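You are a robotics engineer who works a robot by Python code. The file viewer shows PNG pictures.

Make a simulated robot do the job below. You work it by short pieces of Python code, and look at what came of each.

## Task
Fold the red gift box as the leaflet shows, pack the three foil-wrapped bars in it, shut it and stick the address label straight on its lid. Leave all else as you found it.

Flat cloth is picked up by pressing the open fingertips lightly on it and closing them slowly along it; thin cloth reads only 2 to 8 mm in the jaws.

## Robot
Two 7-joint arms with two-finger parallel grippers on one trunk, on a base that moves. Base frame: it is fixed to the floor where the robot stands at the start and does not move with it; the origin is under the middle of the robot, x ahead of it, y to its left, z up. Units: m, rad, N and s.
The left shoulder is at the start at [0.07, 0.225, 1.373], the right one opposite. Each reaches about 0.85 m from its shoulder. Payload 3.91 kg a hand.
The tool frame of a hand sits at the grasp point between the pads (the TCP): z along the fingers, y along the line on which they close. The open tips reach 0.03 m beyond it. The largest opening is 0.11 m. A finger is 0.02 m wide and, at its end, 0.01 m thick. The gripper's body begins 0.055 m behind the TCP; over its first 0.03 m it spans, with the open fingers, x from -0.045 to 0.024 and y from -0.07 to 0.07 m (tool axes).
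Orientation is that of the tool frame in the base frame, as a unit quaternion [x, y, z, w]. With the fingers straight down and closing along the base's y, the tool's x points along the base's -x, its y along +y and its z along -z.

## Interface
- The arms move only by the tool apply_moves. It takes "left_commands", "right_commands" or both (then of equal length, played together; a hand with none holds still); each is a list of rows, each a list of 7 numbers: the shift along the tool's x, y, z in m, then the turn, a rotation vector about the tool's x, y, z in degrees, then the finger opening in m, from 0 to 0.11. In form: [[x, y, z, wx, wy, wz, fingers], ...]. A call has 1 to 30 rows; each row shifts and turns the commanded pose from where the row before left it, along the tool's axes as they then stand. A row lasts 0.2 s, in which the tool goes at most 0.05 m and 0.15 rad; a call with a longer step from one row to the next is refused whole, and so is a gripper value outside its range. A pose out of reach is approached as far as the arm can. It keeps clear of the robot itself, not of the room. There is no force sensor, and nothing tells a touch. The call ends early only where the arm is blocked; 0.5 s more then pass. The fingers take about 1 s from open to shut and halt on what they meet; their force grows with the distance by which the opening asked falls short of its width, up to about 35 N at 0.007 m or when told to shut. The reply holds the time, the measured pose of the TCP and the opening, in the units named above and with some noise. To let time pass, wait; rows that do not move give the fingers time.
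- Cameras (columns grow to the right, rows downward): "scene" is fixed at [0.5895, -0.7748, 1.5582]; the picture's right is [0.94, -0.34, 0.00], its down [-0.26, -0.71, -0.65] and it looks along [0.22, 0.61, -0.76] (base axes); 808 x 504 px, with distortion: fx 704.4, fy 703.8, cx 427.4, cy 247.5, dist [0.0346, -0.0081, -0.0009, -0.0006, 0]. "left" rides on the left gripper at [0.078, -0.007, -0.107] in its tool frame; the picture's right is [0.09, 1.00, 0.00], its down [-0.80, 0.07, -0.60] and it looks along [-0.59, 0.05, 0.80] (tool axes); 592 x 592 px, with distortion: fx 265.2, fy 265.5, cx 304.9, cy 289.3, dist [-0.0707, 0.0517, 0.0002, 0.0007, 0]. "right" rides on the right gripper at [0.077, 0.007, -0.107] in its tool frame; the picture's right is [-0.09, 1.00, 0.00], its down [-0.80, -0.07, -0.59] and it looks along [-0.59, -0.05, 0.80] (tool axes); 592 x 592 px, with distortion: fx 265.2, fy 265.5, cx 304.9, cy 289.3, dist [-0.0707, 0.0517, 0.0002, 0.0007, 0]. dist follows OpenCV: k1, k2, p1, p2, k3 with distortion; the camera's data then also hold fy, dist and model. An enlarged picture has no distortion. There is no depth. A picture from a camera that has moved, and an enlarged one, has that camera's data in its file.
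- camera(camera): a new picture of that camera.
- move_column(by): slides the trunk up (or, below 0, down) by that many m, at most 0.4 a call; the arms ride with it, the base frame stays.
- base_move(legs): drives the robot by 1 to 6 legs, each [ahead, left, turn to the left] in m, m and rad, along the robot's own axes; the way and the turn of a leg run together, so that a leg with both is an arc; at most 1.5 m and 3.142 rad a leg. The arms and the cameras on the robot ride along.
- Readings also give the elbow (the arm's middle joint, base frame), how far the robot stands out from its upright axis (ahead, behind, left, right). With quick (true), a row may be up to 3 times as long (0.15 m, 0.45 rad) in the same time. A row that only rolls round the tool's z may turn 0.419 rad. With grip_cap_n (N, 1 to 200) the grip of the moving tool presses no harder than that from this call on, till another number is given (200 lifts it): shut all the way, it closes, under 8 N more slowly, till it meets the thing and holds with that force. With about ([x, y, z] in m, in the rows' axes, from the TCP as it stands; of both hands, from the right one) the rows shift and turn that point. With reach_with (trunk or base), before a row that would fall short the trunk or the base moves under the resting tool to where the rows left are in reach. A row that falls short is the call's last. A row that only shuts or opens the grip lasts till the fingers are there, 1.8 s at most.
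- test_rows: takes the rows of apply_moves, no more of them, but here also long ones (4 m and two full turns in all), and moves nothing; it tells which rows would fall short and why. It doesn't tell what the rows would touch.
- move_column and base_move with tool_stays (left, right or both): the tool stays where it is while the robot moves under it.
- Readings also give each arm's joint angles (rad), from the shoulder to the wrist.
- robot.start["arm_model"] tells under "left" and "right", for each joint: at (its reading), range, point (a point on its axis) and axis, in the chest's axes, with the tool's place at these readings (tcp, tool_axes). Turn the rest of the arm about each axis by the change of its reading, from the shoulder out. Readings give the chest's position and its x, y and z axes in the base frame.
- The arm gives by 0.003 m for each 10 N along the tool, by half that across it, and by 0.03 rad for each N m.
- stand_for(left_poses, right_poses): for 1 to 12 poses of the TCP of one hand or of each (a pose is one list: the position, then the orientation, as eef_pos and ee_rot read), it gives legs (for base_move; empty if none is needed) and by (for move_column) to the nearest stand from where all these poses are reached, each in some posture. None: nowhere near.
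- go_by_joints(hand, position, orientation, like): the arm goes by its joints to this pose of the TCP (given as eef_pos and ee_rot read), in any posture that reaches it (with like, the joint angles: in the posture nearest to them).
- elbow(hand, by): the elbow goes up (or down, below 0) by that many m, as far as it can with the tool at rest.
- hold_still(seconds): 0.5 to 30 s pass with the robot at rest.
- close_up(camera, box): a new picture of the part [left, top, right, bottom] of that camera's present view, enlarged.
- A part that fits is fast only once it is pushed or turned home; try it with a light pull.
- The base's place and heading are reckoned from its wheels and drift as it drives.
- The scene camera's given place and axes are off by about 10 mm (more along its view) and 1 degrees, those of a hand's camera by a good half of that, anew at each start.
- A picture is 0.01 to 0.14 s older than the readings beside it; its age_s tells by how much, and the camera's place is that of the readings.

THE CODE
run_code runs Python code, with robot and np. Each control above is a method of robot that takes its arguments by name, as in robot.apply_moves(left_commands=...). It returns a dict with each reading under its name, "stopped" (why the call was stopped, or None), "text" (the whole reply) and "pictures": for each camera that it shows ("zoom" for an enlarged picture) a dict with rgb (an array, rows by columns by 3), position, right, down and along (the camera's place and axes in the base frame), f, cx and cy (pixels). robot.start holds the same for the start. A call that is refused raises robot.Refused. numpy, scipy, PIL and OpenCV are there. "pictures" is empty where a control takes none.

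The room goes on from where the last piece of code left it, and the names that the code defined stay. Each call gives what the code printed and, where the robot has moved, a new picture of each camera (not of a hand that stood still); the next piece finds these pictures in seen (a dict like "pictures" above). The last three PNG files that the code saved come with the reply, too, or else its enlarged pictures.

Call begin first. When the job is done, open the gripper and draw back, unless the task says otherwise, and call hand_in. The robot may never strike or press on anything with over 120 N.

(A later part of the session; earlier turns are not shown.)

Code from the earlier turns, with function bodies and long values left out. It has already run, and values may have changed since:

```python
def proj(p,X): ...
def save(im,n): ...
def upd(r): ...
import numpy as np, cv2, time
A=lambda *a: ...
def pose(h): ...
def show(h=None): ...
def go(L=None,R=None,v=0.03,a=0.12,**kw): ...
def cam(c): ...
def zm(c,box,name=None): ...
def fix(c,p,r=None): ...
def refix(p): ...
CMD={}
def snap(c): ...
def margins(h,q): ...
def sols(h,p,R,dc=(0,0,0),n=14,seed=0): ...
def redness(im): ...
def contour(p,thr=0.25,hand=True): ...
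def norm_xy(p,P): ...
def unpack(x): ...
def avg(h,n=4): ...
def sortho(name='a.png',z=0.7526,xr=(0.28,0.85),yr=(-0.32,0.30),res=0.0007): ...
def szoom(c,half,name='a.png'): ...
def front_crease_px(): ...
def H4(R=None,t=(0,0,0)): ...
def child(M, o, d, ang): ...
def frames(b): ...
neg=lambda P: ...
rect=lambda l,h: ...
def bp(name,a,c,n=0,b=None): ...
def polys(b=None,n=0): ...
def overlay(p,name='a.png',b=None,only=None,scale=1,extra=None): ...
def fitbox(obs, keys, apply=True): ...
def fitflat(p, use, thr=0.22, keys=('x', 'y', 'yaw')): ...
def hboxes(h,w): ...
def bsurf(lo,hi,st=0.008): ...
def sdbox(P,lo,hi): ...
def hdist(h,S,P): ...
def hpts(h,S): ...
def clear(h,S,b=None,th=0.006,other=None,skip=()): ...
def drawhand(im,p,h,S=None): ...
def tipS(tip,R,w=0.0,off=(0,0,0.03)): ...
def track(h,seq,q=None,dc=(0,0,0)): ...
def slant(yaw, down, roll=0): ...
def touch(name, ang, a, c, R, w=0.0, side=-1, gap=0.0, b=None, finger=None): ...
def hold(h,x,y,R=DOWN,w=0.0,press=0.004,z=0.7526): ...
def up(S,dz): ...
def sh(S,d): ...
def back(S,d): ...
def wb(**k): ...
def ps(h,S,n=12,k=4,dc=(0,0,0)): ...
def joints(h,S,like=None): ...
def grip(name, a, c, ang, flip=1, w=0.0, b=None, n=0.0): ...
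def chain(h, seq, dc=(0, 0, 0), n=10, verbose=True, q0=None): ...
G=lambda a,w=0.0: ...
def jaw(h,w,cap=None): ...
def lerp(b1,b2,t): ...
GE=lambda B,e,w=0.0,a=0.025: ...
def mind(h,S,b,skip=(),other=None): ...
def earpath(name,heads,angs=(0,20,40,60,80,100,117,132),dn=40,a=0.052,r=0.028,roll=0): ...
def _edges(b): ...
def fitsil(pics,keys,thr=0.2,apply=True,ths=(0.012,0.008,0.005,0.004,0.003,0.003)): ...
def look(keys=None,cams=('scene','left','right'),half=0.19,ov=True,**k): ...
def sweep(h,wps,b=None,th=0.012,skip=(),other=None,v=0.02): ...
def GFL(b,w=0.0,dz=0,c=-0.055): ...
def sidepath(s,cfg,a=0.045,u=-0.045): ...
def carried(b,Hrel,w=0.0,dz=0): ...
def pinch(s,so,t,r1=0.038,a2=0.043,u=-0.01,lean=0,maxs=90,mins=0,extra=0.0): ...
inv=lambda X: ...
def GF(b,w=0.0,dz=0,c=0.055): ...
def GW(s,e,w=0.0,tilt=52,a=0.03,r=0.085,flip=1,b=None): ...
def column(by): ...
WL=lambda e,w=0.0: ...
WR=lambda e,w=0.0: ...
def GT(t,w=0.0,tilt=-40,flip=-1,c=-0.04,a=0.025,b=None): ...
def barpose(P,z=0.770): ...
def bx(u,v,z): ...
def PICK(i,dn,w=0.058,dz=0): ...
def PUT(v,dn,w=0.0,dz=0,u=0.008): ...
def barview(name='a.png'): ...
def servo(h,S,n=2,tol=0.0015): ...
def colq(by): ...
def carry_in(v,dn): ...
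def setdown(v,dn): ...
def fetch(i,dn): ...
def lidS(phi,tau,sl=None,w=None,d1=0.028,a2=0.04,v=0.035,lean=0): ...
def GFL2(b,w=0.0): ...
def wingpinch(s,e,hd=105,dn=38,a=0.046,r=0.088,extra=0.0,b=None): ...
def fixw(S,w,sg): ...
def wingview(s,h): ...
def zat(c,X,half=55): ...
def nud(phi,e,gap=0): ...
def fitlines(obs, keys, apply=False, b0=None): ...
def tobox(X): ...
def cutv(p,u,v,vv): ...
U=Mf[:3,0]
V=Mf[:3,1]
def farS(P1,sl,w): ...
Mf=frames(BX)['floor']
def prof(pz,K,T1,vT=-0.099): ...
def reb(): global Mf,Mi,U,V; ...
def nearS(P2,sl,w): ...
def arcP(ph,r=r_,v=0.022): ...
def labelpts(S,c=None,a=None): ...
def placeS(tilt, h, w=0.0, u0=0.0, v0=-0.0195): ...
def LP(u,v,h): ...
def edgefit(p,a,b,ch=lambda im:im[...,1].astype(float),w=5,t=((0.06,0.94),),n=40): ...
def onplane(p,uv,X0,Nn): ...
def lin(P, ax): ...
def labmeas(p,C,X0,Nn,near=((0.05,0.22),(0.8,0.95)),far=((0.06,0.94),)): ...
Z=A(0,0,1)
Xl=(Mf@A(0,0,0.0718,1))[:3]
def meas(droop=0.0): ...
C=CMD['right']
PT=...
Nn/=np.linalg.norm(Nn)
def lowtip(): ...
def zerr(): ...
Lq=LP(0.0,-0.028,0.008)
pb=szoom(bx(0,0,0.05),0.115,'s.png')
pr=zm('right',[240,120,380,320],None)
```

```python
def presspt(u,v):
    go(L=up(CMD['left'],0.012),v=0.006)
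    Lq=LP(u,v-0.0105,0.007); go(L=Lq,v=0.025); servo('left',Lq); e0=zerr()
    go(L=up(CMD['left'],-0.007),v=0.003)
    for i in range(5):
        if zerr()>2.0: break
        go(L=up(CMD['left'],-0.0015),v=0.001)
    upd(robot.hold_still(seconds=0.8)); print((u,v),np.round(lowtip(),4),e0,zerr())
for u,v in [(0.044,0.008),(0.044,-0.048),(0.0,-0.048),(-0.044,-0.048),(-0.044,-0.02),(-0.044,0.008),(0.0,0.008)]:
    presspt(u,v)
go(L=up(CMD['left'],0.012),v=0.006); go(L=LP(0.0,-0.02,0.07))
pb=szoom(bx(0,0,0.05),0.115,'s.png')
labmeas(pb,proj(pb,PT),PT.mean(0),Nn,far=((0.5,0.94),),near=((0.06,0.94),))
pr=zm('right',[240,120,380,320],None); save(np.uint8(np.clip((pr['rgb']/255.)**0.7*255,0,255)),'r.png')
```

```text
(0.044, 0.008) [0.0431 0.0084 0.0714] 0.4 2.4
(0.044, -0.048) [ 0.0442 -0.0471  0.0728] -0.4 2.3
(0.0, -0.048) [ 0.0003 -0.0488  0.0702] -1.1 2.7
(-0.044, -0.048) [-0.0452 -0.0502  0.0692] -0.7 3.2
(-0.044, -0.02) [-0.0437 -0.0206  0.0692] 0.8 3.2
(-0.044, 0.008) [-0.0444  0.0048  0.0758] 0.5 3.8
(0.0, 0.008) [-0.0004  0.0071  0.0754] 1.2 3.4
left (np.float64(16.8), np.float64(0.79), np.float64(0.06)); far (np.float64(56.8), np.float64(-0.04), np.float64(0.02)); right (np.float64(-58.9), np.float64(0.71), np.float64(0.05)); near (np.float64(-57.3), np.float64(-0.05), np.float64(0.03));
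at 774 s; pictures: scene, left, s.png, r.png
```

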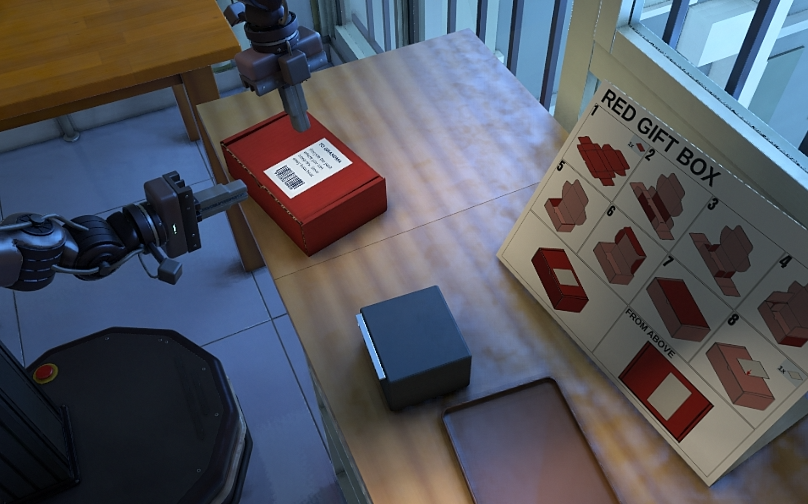

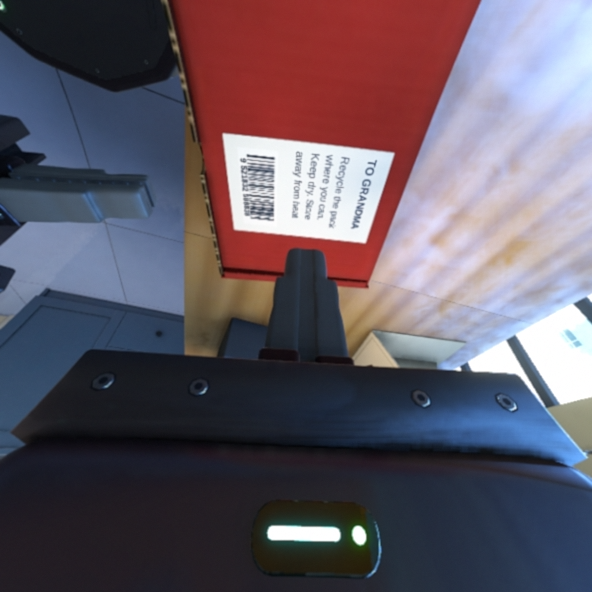

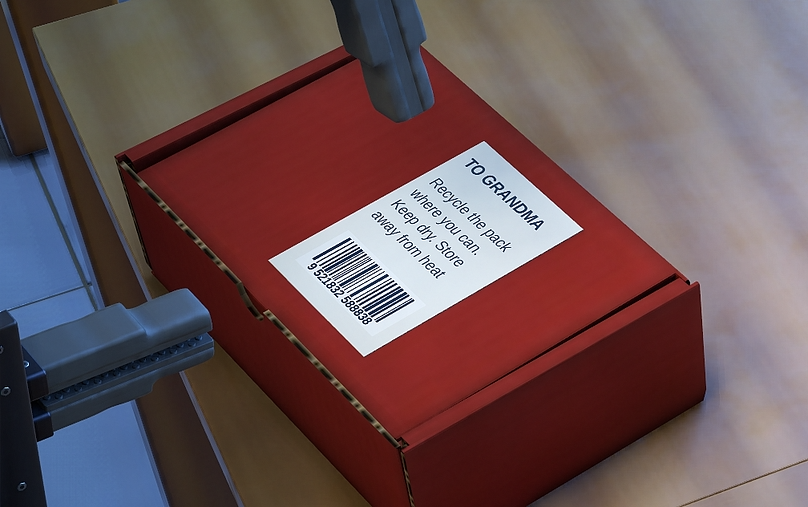

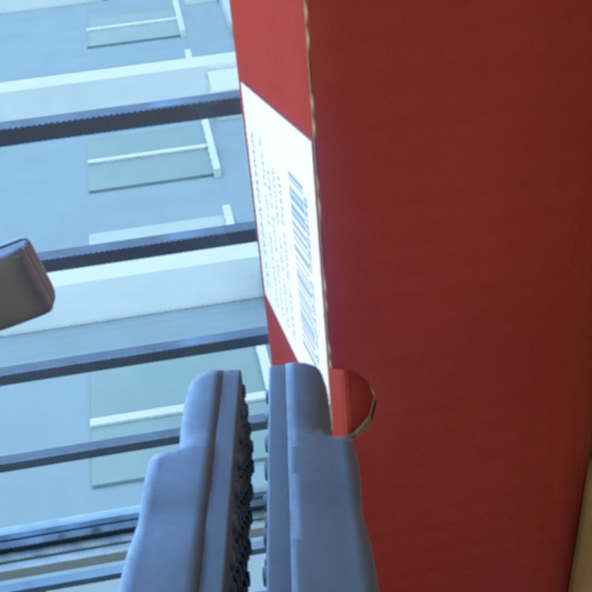

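```python
def presspt2(u,v,n=2,first=False):
    if not first: go(L=up(CMD['left'],0.013),v=0.006)
    Lq=LP(u,v-0.0105,0.007); go(L=Lq,v=0.025)
    zs=0.0703+0.025*u; k=0; log=[]
    go(L=up(CMD['left'],-0.004),v=0.003)
    for i in range(10):
        z=lowtip()[2]; log.append((round(z*1000,1),zerr()))
        if z<zs+0.0009: k+=1
        if k>n or zerr()>5.5: break
        go(L=up(CMD['left'],-0.0014),v=0.001)
    upd(robot.hold_still(seconds=0.8)); print((u,v),np.round(lowtip(),4),[(float(a),float(b)) for a,b in log])
presspt2(-0.044,0.008,first=True); presspt2(0.0,0.008); presspt2(0.044,-0.048)
presspt2(0.0,-0.02,n=1)
pb0=szoom(bx(0,0,0.05),0.115,'a.png')
go(L=sh(CMD['left'],V*0.005),v=0.001); print(np.round(lowtip(),4))
pb=szoom(bx(0,0,0.05),0.115,'s.png')
for q in (pb0,pb):
    labmeas(q,proj(q,PT),PT.mean(0),Nn,far=((0.5,0.94),),near=((0.06,0.94),))
    print('right wall bottom',lin(onplane(q,edgefit(q,(706,397),(525,504)),(Mf@A(0,0,0,1))[:3],Z),0))
```

```text
(-0.044, 0.008) [-0.0433  0.0057  0.0689] [(76.0, 1.0), (74.2, 0.6), (74.5, 2.3), (73.6, 2.8), (72.0, 2.6), (69.2, 1.2), (69.1, 2.5), (69.0, 3.8)]
(0.0, 0.008) [-0.0001  0.0055  0.0706] [(77.3, 2.3), (74.8, 1.2), (74.2, 2.0), (73.2, 2.4), (70.9, 1.5), (70.8, 2.8), (70.7, 4.1)]
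(0.044, -0.048) [ 0.0453 -0.0518  0.0725] [(78.0, 3.0), (75.0, 1.4), (73.5, 1.3), (73.0, 2.2), (72.7, 3.3), (72.5, 4.5), (72.5, 5.9)]
(0.0, -0.02) [-0.0001 -0.0236  0.0699] [(76.8, 1.8), (75.2, 1.6), (74.5, 2.3), (71.0, 0.2), (70.0, 0.6)]
[ 0.0007 -0.0206  0.0711]
left (np.float64(16.8), np.float64(0.78), np.float64(0.06)); far (np.float64(56.8), np.float64(-0.04), np.float64(0.02)); right (np.float64(-59.0), np.float64(0.7), np.float64(0.07)); near (np.float64(-57.3), np.float64(-0.08), np.float64(0.03)); 
right wall bottom (np.float64(-116.5), np.float64(0.04), np.float64(0.04))
left (np.float64(16.9), np.float64(0.91), np.float64(0.1)); far (np.float64(56.8), np.float64(-0.05), np.float64(0.02)); right (np.float64(-58.9), np.float64(0.69), np.float64(0.05)); near (np.float64(-57.2), np.float64(-0.06), np.float64(0.03)); 
right wall bottom (np.float64(-116.5), np.float64(-0.01), np.float64(0.05))
at 803 s; pictures: scene, left, a.png, s.png
```

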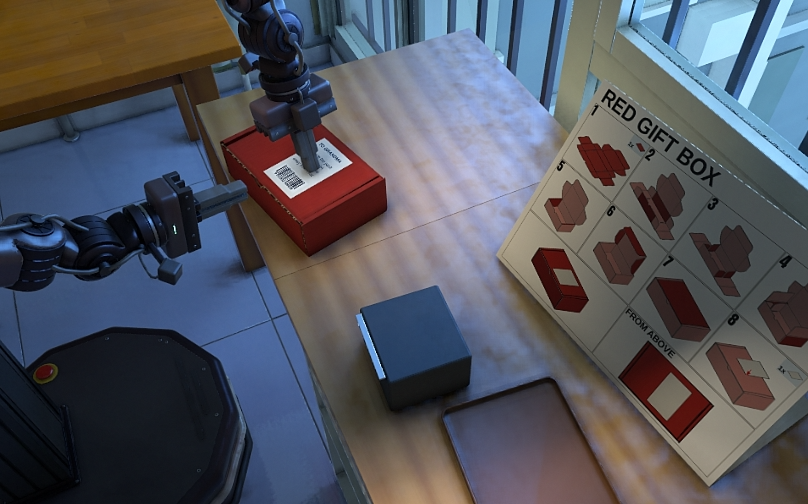

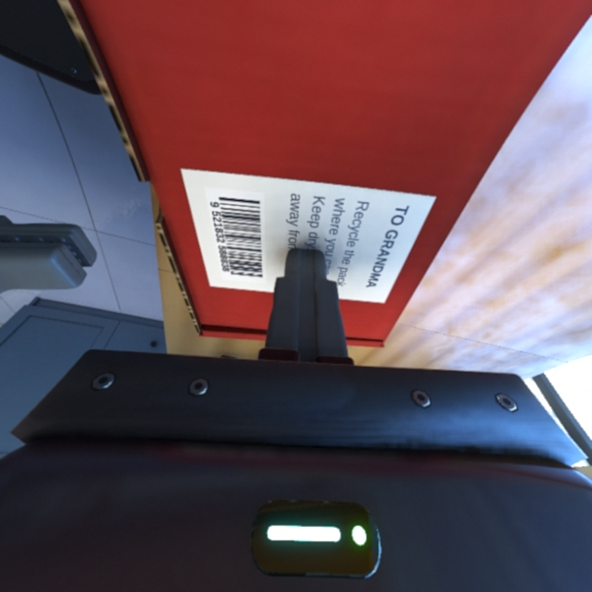

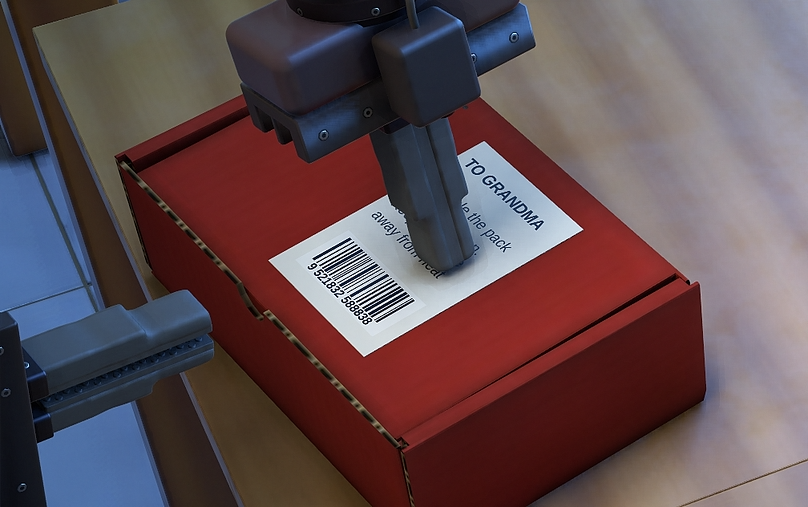

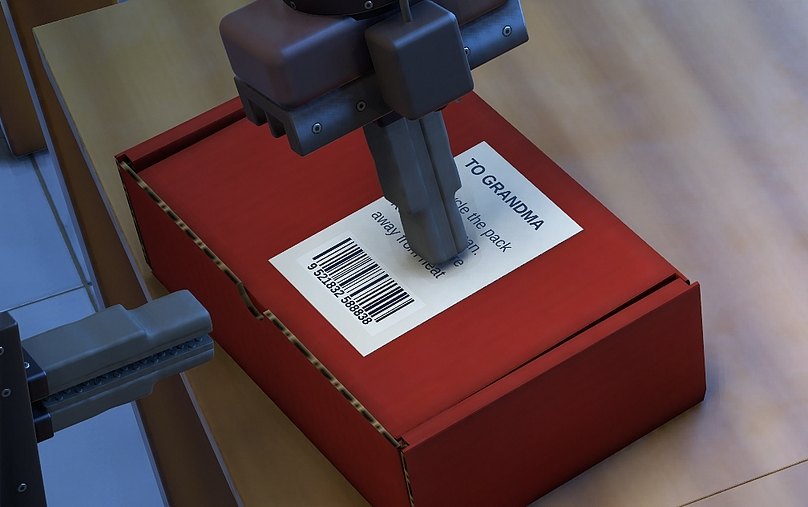

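```python
go(L=up(CMD['left'],-0.0025),v=0.001); print(np.round(lowtip(),4),zerr())
go(L=sh(CMD['left'],U*0.006),v=0.001); print(np.round(lowtip(),4),zerr())
pb=szoom(bx(0,0,0.05),0.115,'s.png')
def chk(q):
    labmeas(q,proj(q,PT),PT.mean(0),Nn,far=((0.5,0.94),),near=((0.06,0.94),))
    print('lid back edge',lin(onplane(q,edgefit(q,(570,178),(678,271),w=12),Xl,Z),1))
chk(pb0); chk(pb)
```

```text
[ 0.0012 -0.0206  0.0707] 3.8
[ 0.0038 -0.0195  0.0712] 4.3
left (np.float64(16.8), np.float64(0.78), np.float64(0.06)); far (np.float64(56.8), np.float64(-0.04), np.float64(0.02)); right (np.float64(-59.0), np.float64(0.7), np.float64(0.07)); near (np.float64(-57.3), np.float64(-0.08), np.float64(0.03)); 
lid back edge (np.float64(72.8), np.float64(-0.01), np.float64(0.04))
left (np.float64(16.4), np.float64(0.8), np.float64(0.1)); far (np.float64(59.0), np.float64(0.08), np.float64(0.03)); right (np.float64(-59.3), np.float64(0.79), np.float64(0.06)); near (np.float64(-55.0), np.float64(0.08), np.float64(0.02)); 
lid back edge (np.float64(75.1), np.float64(0.14), np.float64(0.03))
at 806 s; pictures: scene, left, s.png
```

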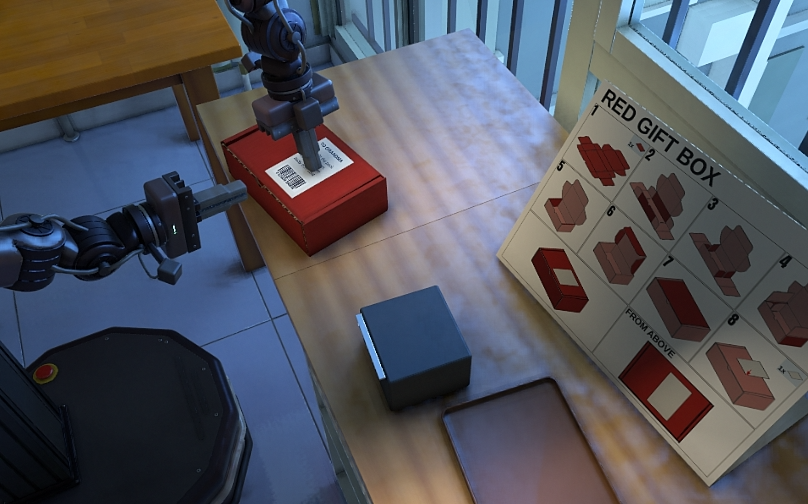

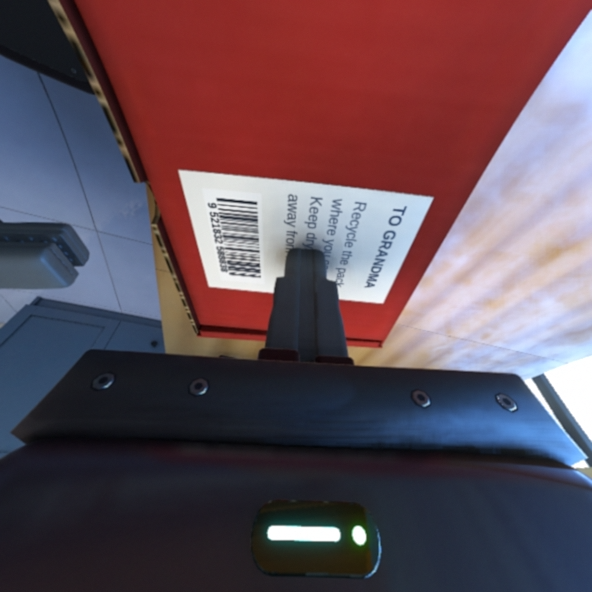

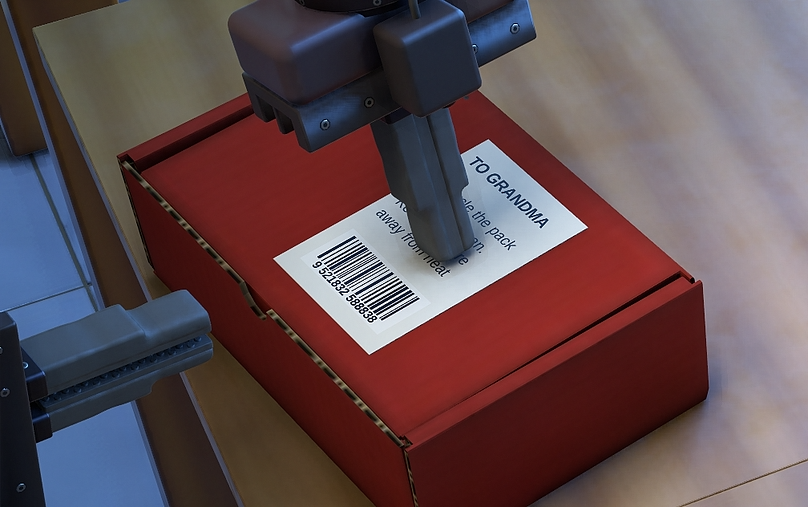

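```python
go(L=up(CMD['left'],0.014),v=0.004)
Lz=LP(0.0,0.06,0.16)
Rz=sh(CMD['right'],-U*0.03+A(0,-0.10,0.08))
go(L=[up(CMD['left'],0.06),Lz],R=[sh(CMD['right'],-U*0.03),Rz])
jaw('left',0.08); jaw('right',0.08)
upd(robot.hold_still(seconds=5))
show()
pb=szoom(bx(0,0,0.05),0.125,'s.png')
pl=zm('left',[150,60,450,360],'l.png')
```

```text
left p=[0.4743 0.0228 1.0161] z=[ 0.058 -0.195 -0.979] y=[0.97  0.244 0.009] w=0.0801 q=[ 1.7   0.41 -1.93  1.71 -1.04  0.07  1.55] el=[0.35 0.33 1.37] err(mm)=[ 1.4 -4.7  1.4] rot=[ 0.4 -0.4  0.2]
right p=[ 0.3315 -0.1911  0.9255] z=[ 0.962  0.228 -0.147] y=[-0.144 -0.028 -0.989] w=0.0796 q=[-0.93  0.33 -0.15  2.03  0.12  0.36 -1.44] el=[-0.15 -0.32  1.15] err(mm)=[-0.5  3.3 -2.1] rot=[ 0.5  0.  -0.1]
at 817 s; pictures: scene, right, left, s.png, l.png
```

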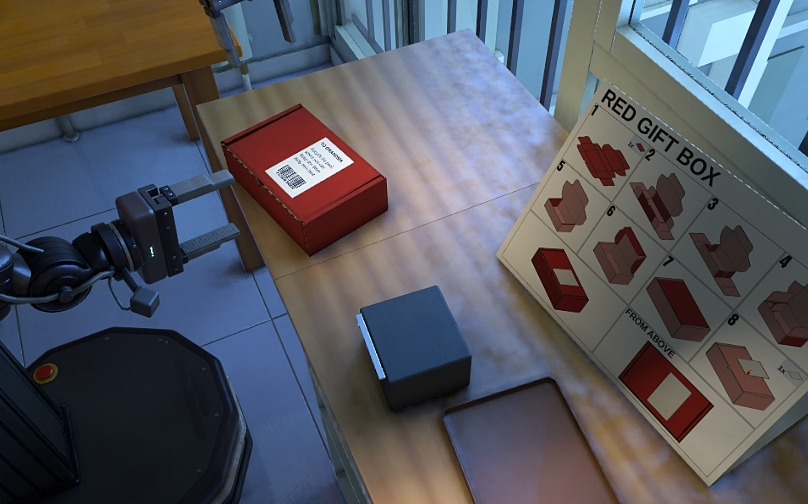

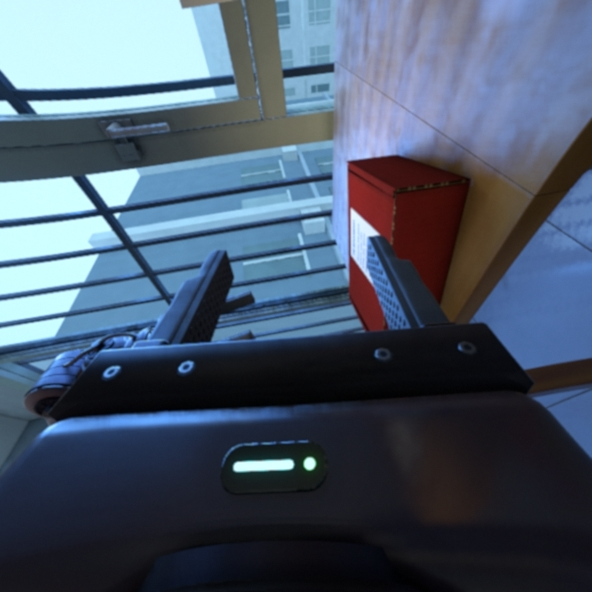

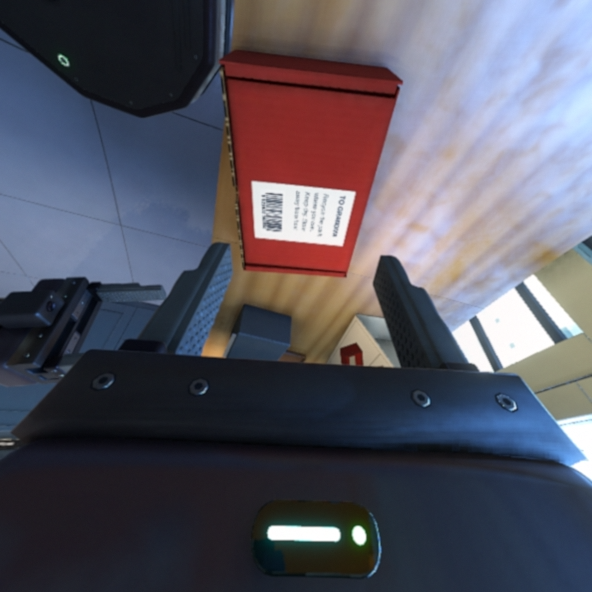

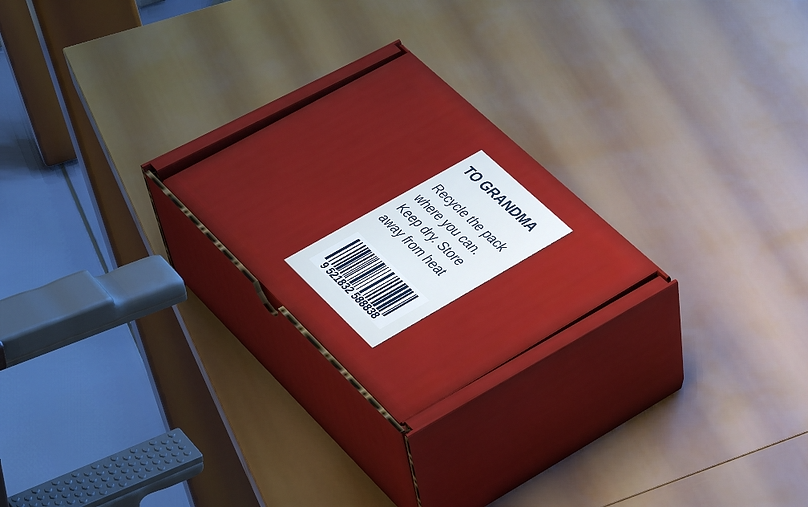

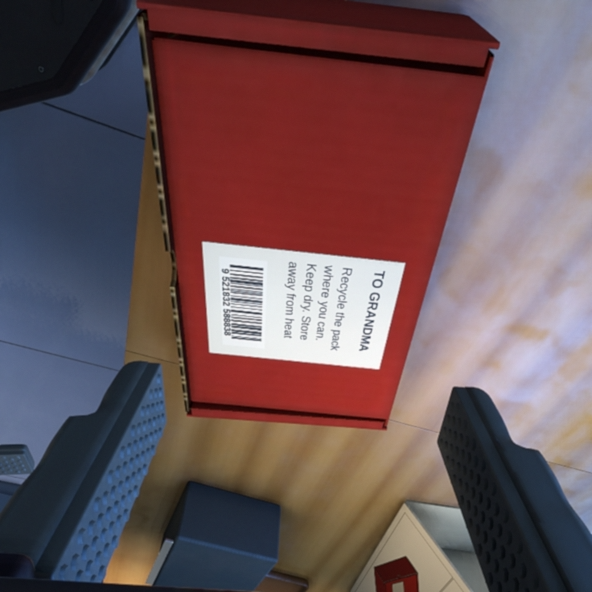

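```python
go(R=sh(CMD['right'],A(-0.01,-0.06,0.02)),L=sh(CMD['left'],A(-0.02,0.08,0.02)))
pA=szoom(bx(0,0,0.05),0.125,None)
upd(robot.hold_still(seconds=20))
pB=szoom(bx(0,0,0.05),0.125,'s.png')
d=np.abs(cv2.GaussianBlur(pA['rgb'],(5,5),0).astype(int)-cv2.GaussianBlur(pB['rgb'],(5,5),0).astype(int)).max(2); print('changed px',(d>25).sum())
H=cv2.getPerspectiveTransform(np.float32([(141,166),(400,40),(678,280),(406,434)]),np.float32([(-75,116.3),(75,116.3),(75,-116.3),(-75,-116.3)]))
T_=cv2.perspectiveTransform(np.float32([[(284.5,259),(482,150),(572.5,231.5),(372,347.5)]]),H)[0]; print(np.round(T_,1),T_.mean(0))
now=cam('scene')['rgb']; st=robot.start['pictures']['scene']['rgb']
save(np.vstack([st,now]),'a.png')
```

```text
changed px 691
[[-56.6  14.2]
 [ 58.1  18.3]
 [ 57.3 -57.9]
 [-57.2 -61.6]] [  0.4051 -21.7607]
at 838 s; pictures: scene, right, left, s.png, a.png
```

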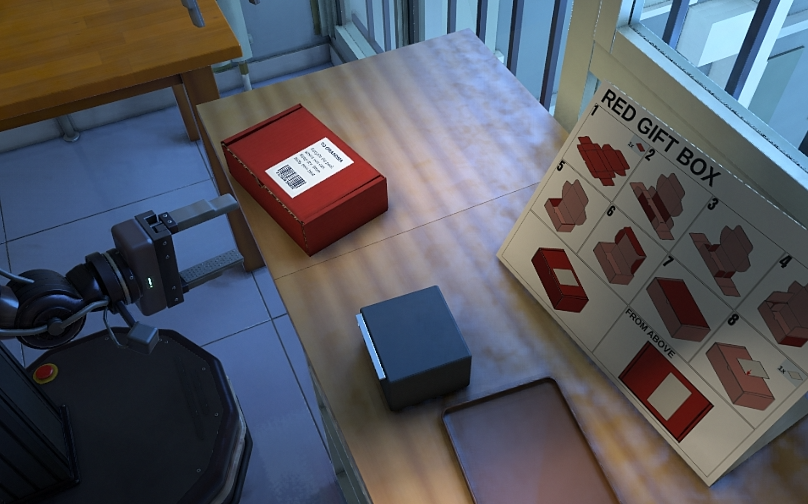

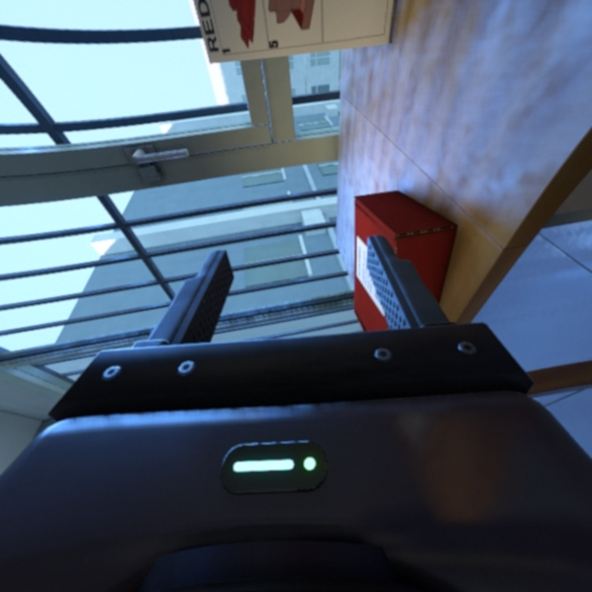

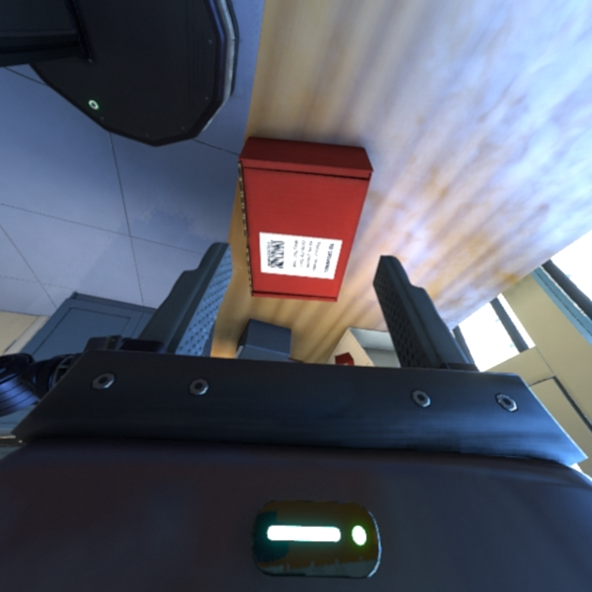

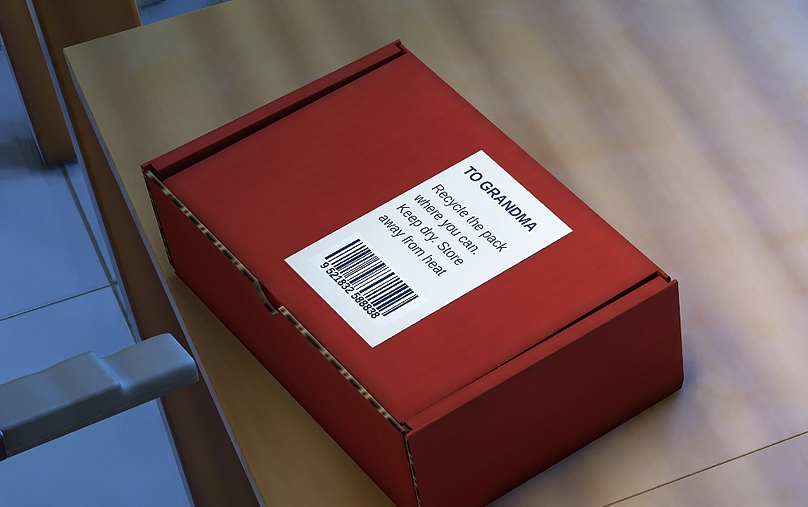

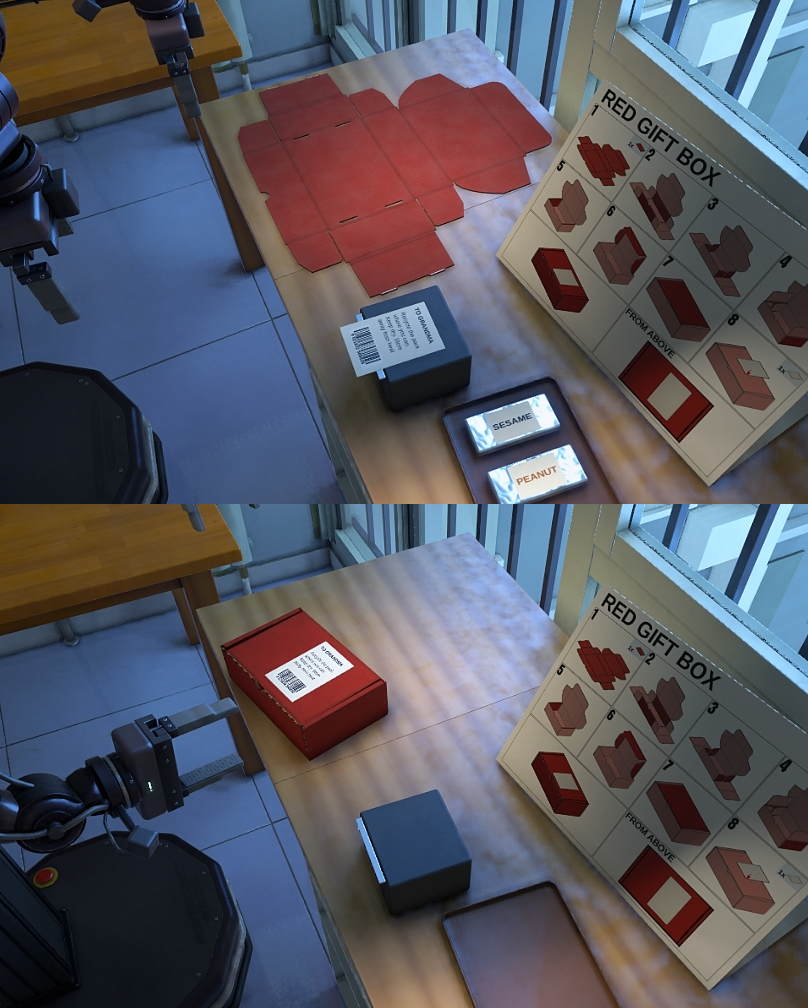

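```python
m=(d>25); vis=pB['rgb'].copy(); vis[m]=(0,255,0); save(vis,'a.png')
# plane of the lid from the press heights
X0=(Mf@A(0,0,0.0703,1))[:3]; Nl=Mf[:3,:3]@A(-0.032,0,1); Nl/=np.linalg.norm(Nl)
for q,C,ed in ((pB,[(284.5,259),(482,150),(572.5,231.5),(372,347.5)],[('lid left',(165,180),(405,52),0),('lid back',(412,52),(660,270),1)]),
               (pl,[(202,241),(405.5,262),(379.5,369),(209.5,352.5)],[('lid left',(156,38),(483,75),0),('lid back',(485,80),(387,418),1)])):
    labmeas(q,C,X0,Nl,near=((0.06,0.94),))
    for nm,a,b,ax in ed: print('  ',nm,lin(onplane(q,edgefit(q,a,b,ch=(lambda im:im[...,0].astype(float)) if ax==0 else (lambda im:im[...,1].astype(float)),w=3),X0,Nl),ax))
```

```text
left (np.float64(17.2), np.float64(0.22), np.float64(0.07)); far (np.float64(59.3), np.float64(0.12), np.float64(0.04)); right (np.float64(-58.6), np.float64(0.23), np.float64(0.06)); near (np.float64(-54.2), np.float64(0.12), np.float64(0.02)); 
   lid left (np.float64(103.4), np.float64(0.06), np.float64(0.06))
   lid back (np.float64(74.7), np.float64(0.16), np.float64(0.04))
left (np.float64(16.8), np.float64(0.22), np.float64(0.04)); far (np.float64(58.9), np.float64(0.22), np.float64(0.03)); right (np.float64(-60.0), np.float64(0.21), np.float64(0.06)); near (np.float64(-56.1), np.float64(0.21), np.float64(0.03)); 
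   lid left (np.float64(105.2), np.float64(0.29), np.float64(0.03))
   lid back (np.float64(74.6), np.float64(0.21), np.float64(0.03))
at 838 s; pictures: a.png
```

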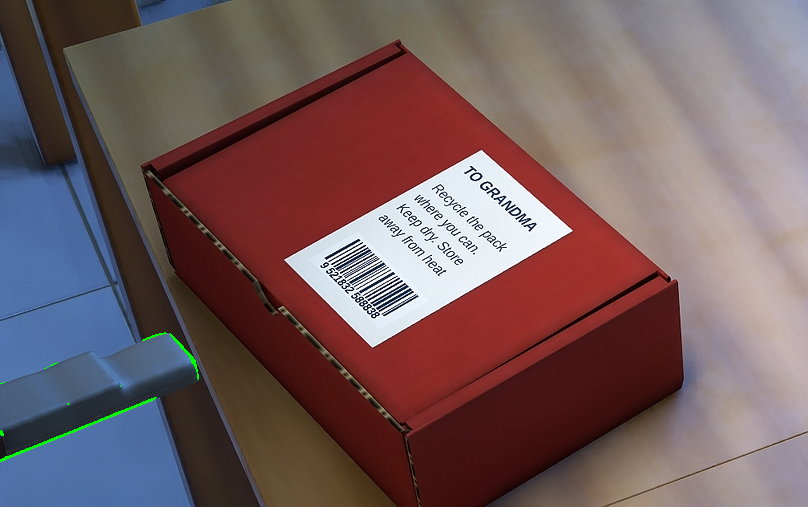

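Request:
hand_in()

```text
Handed in.
```

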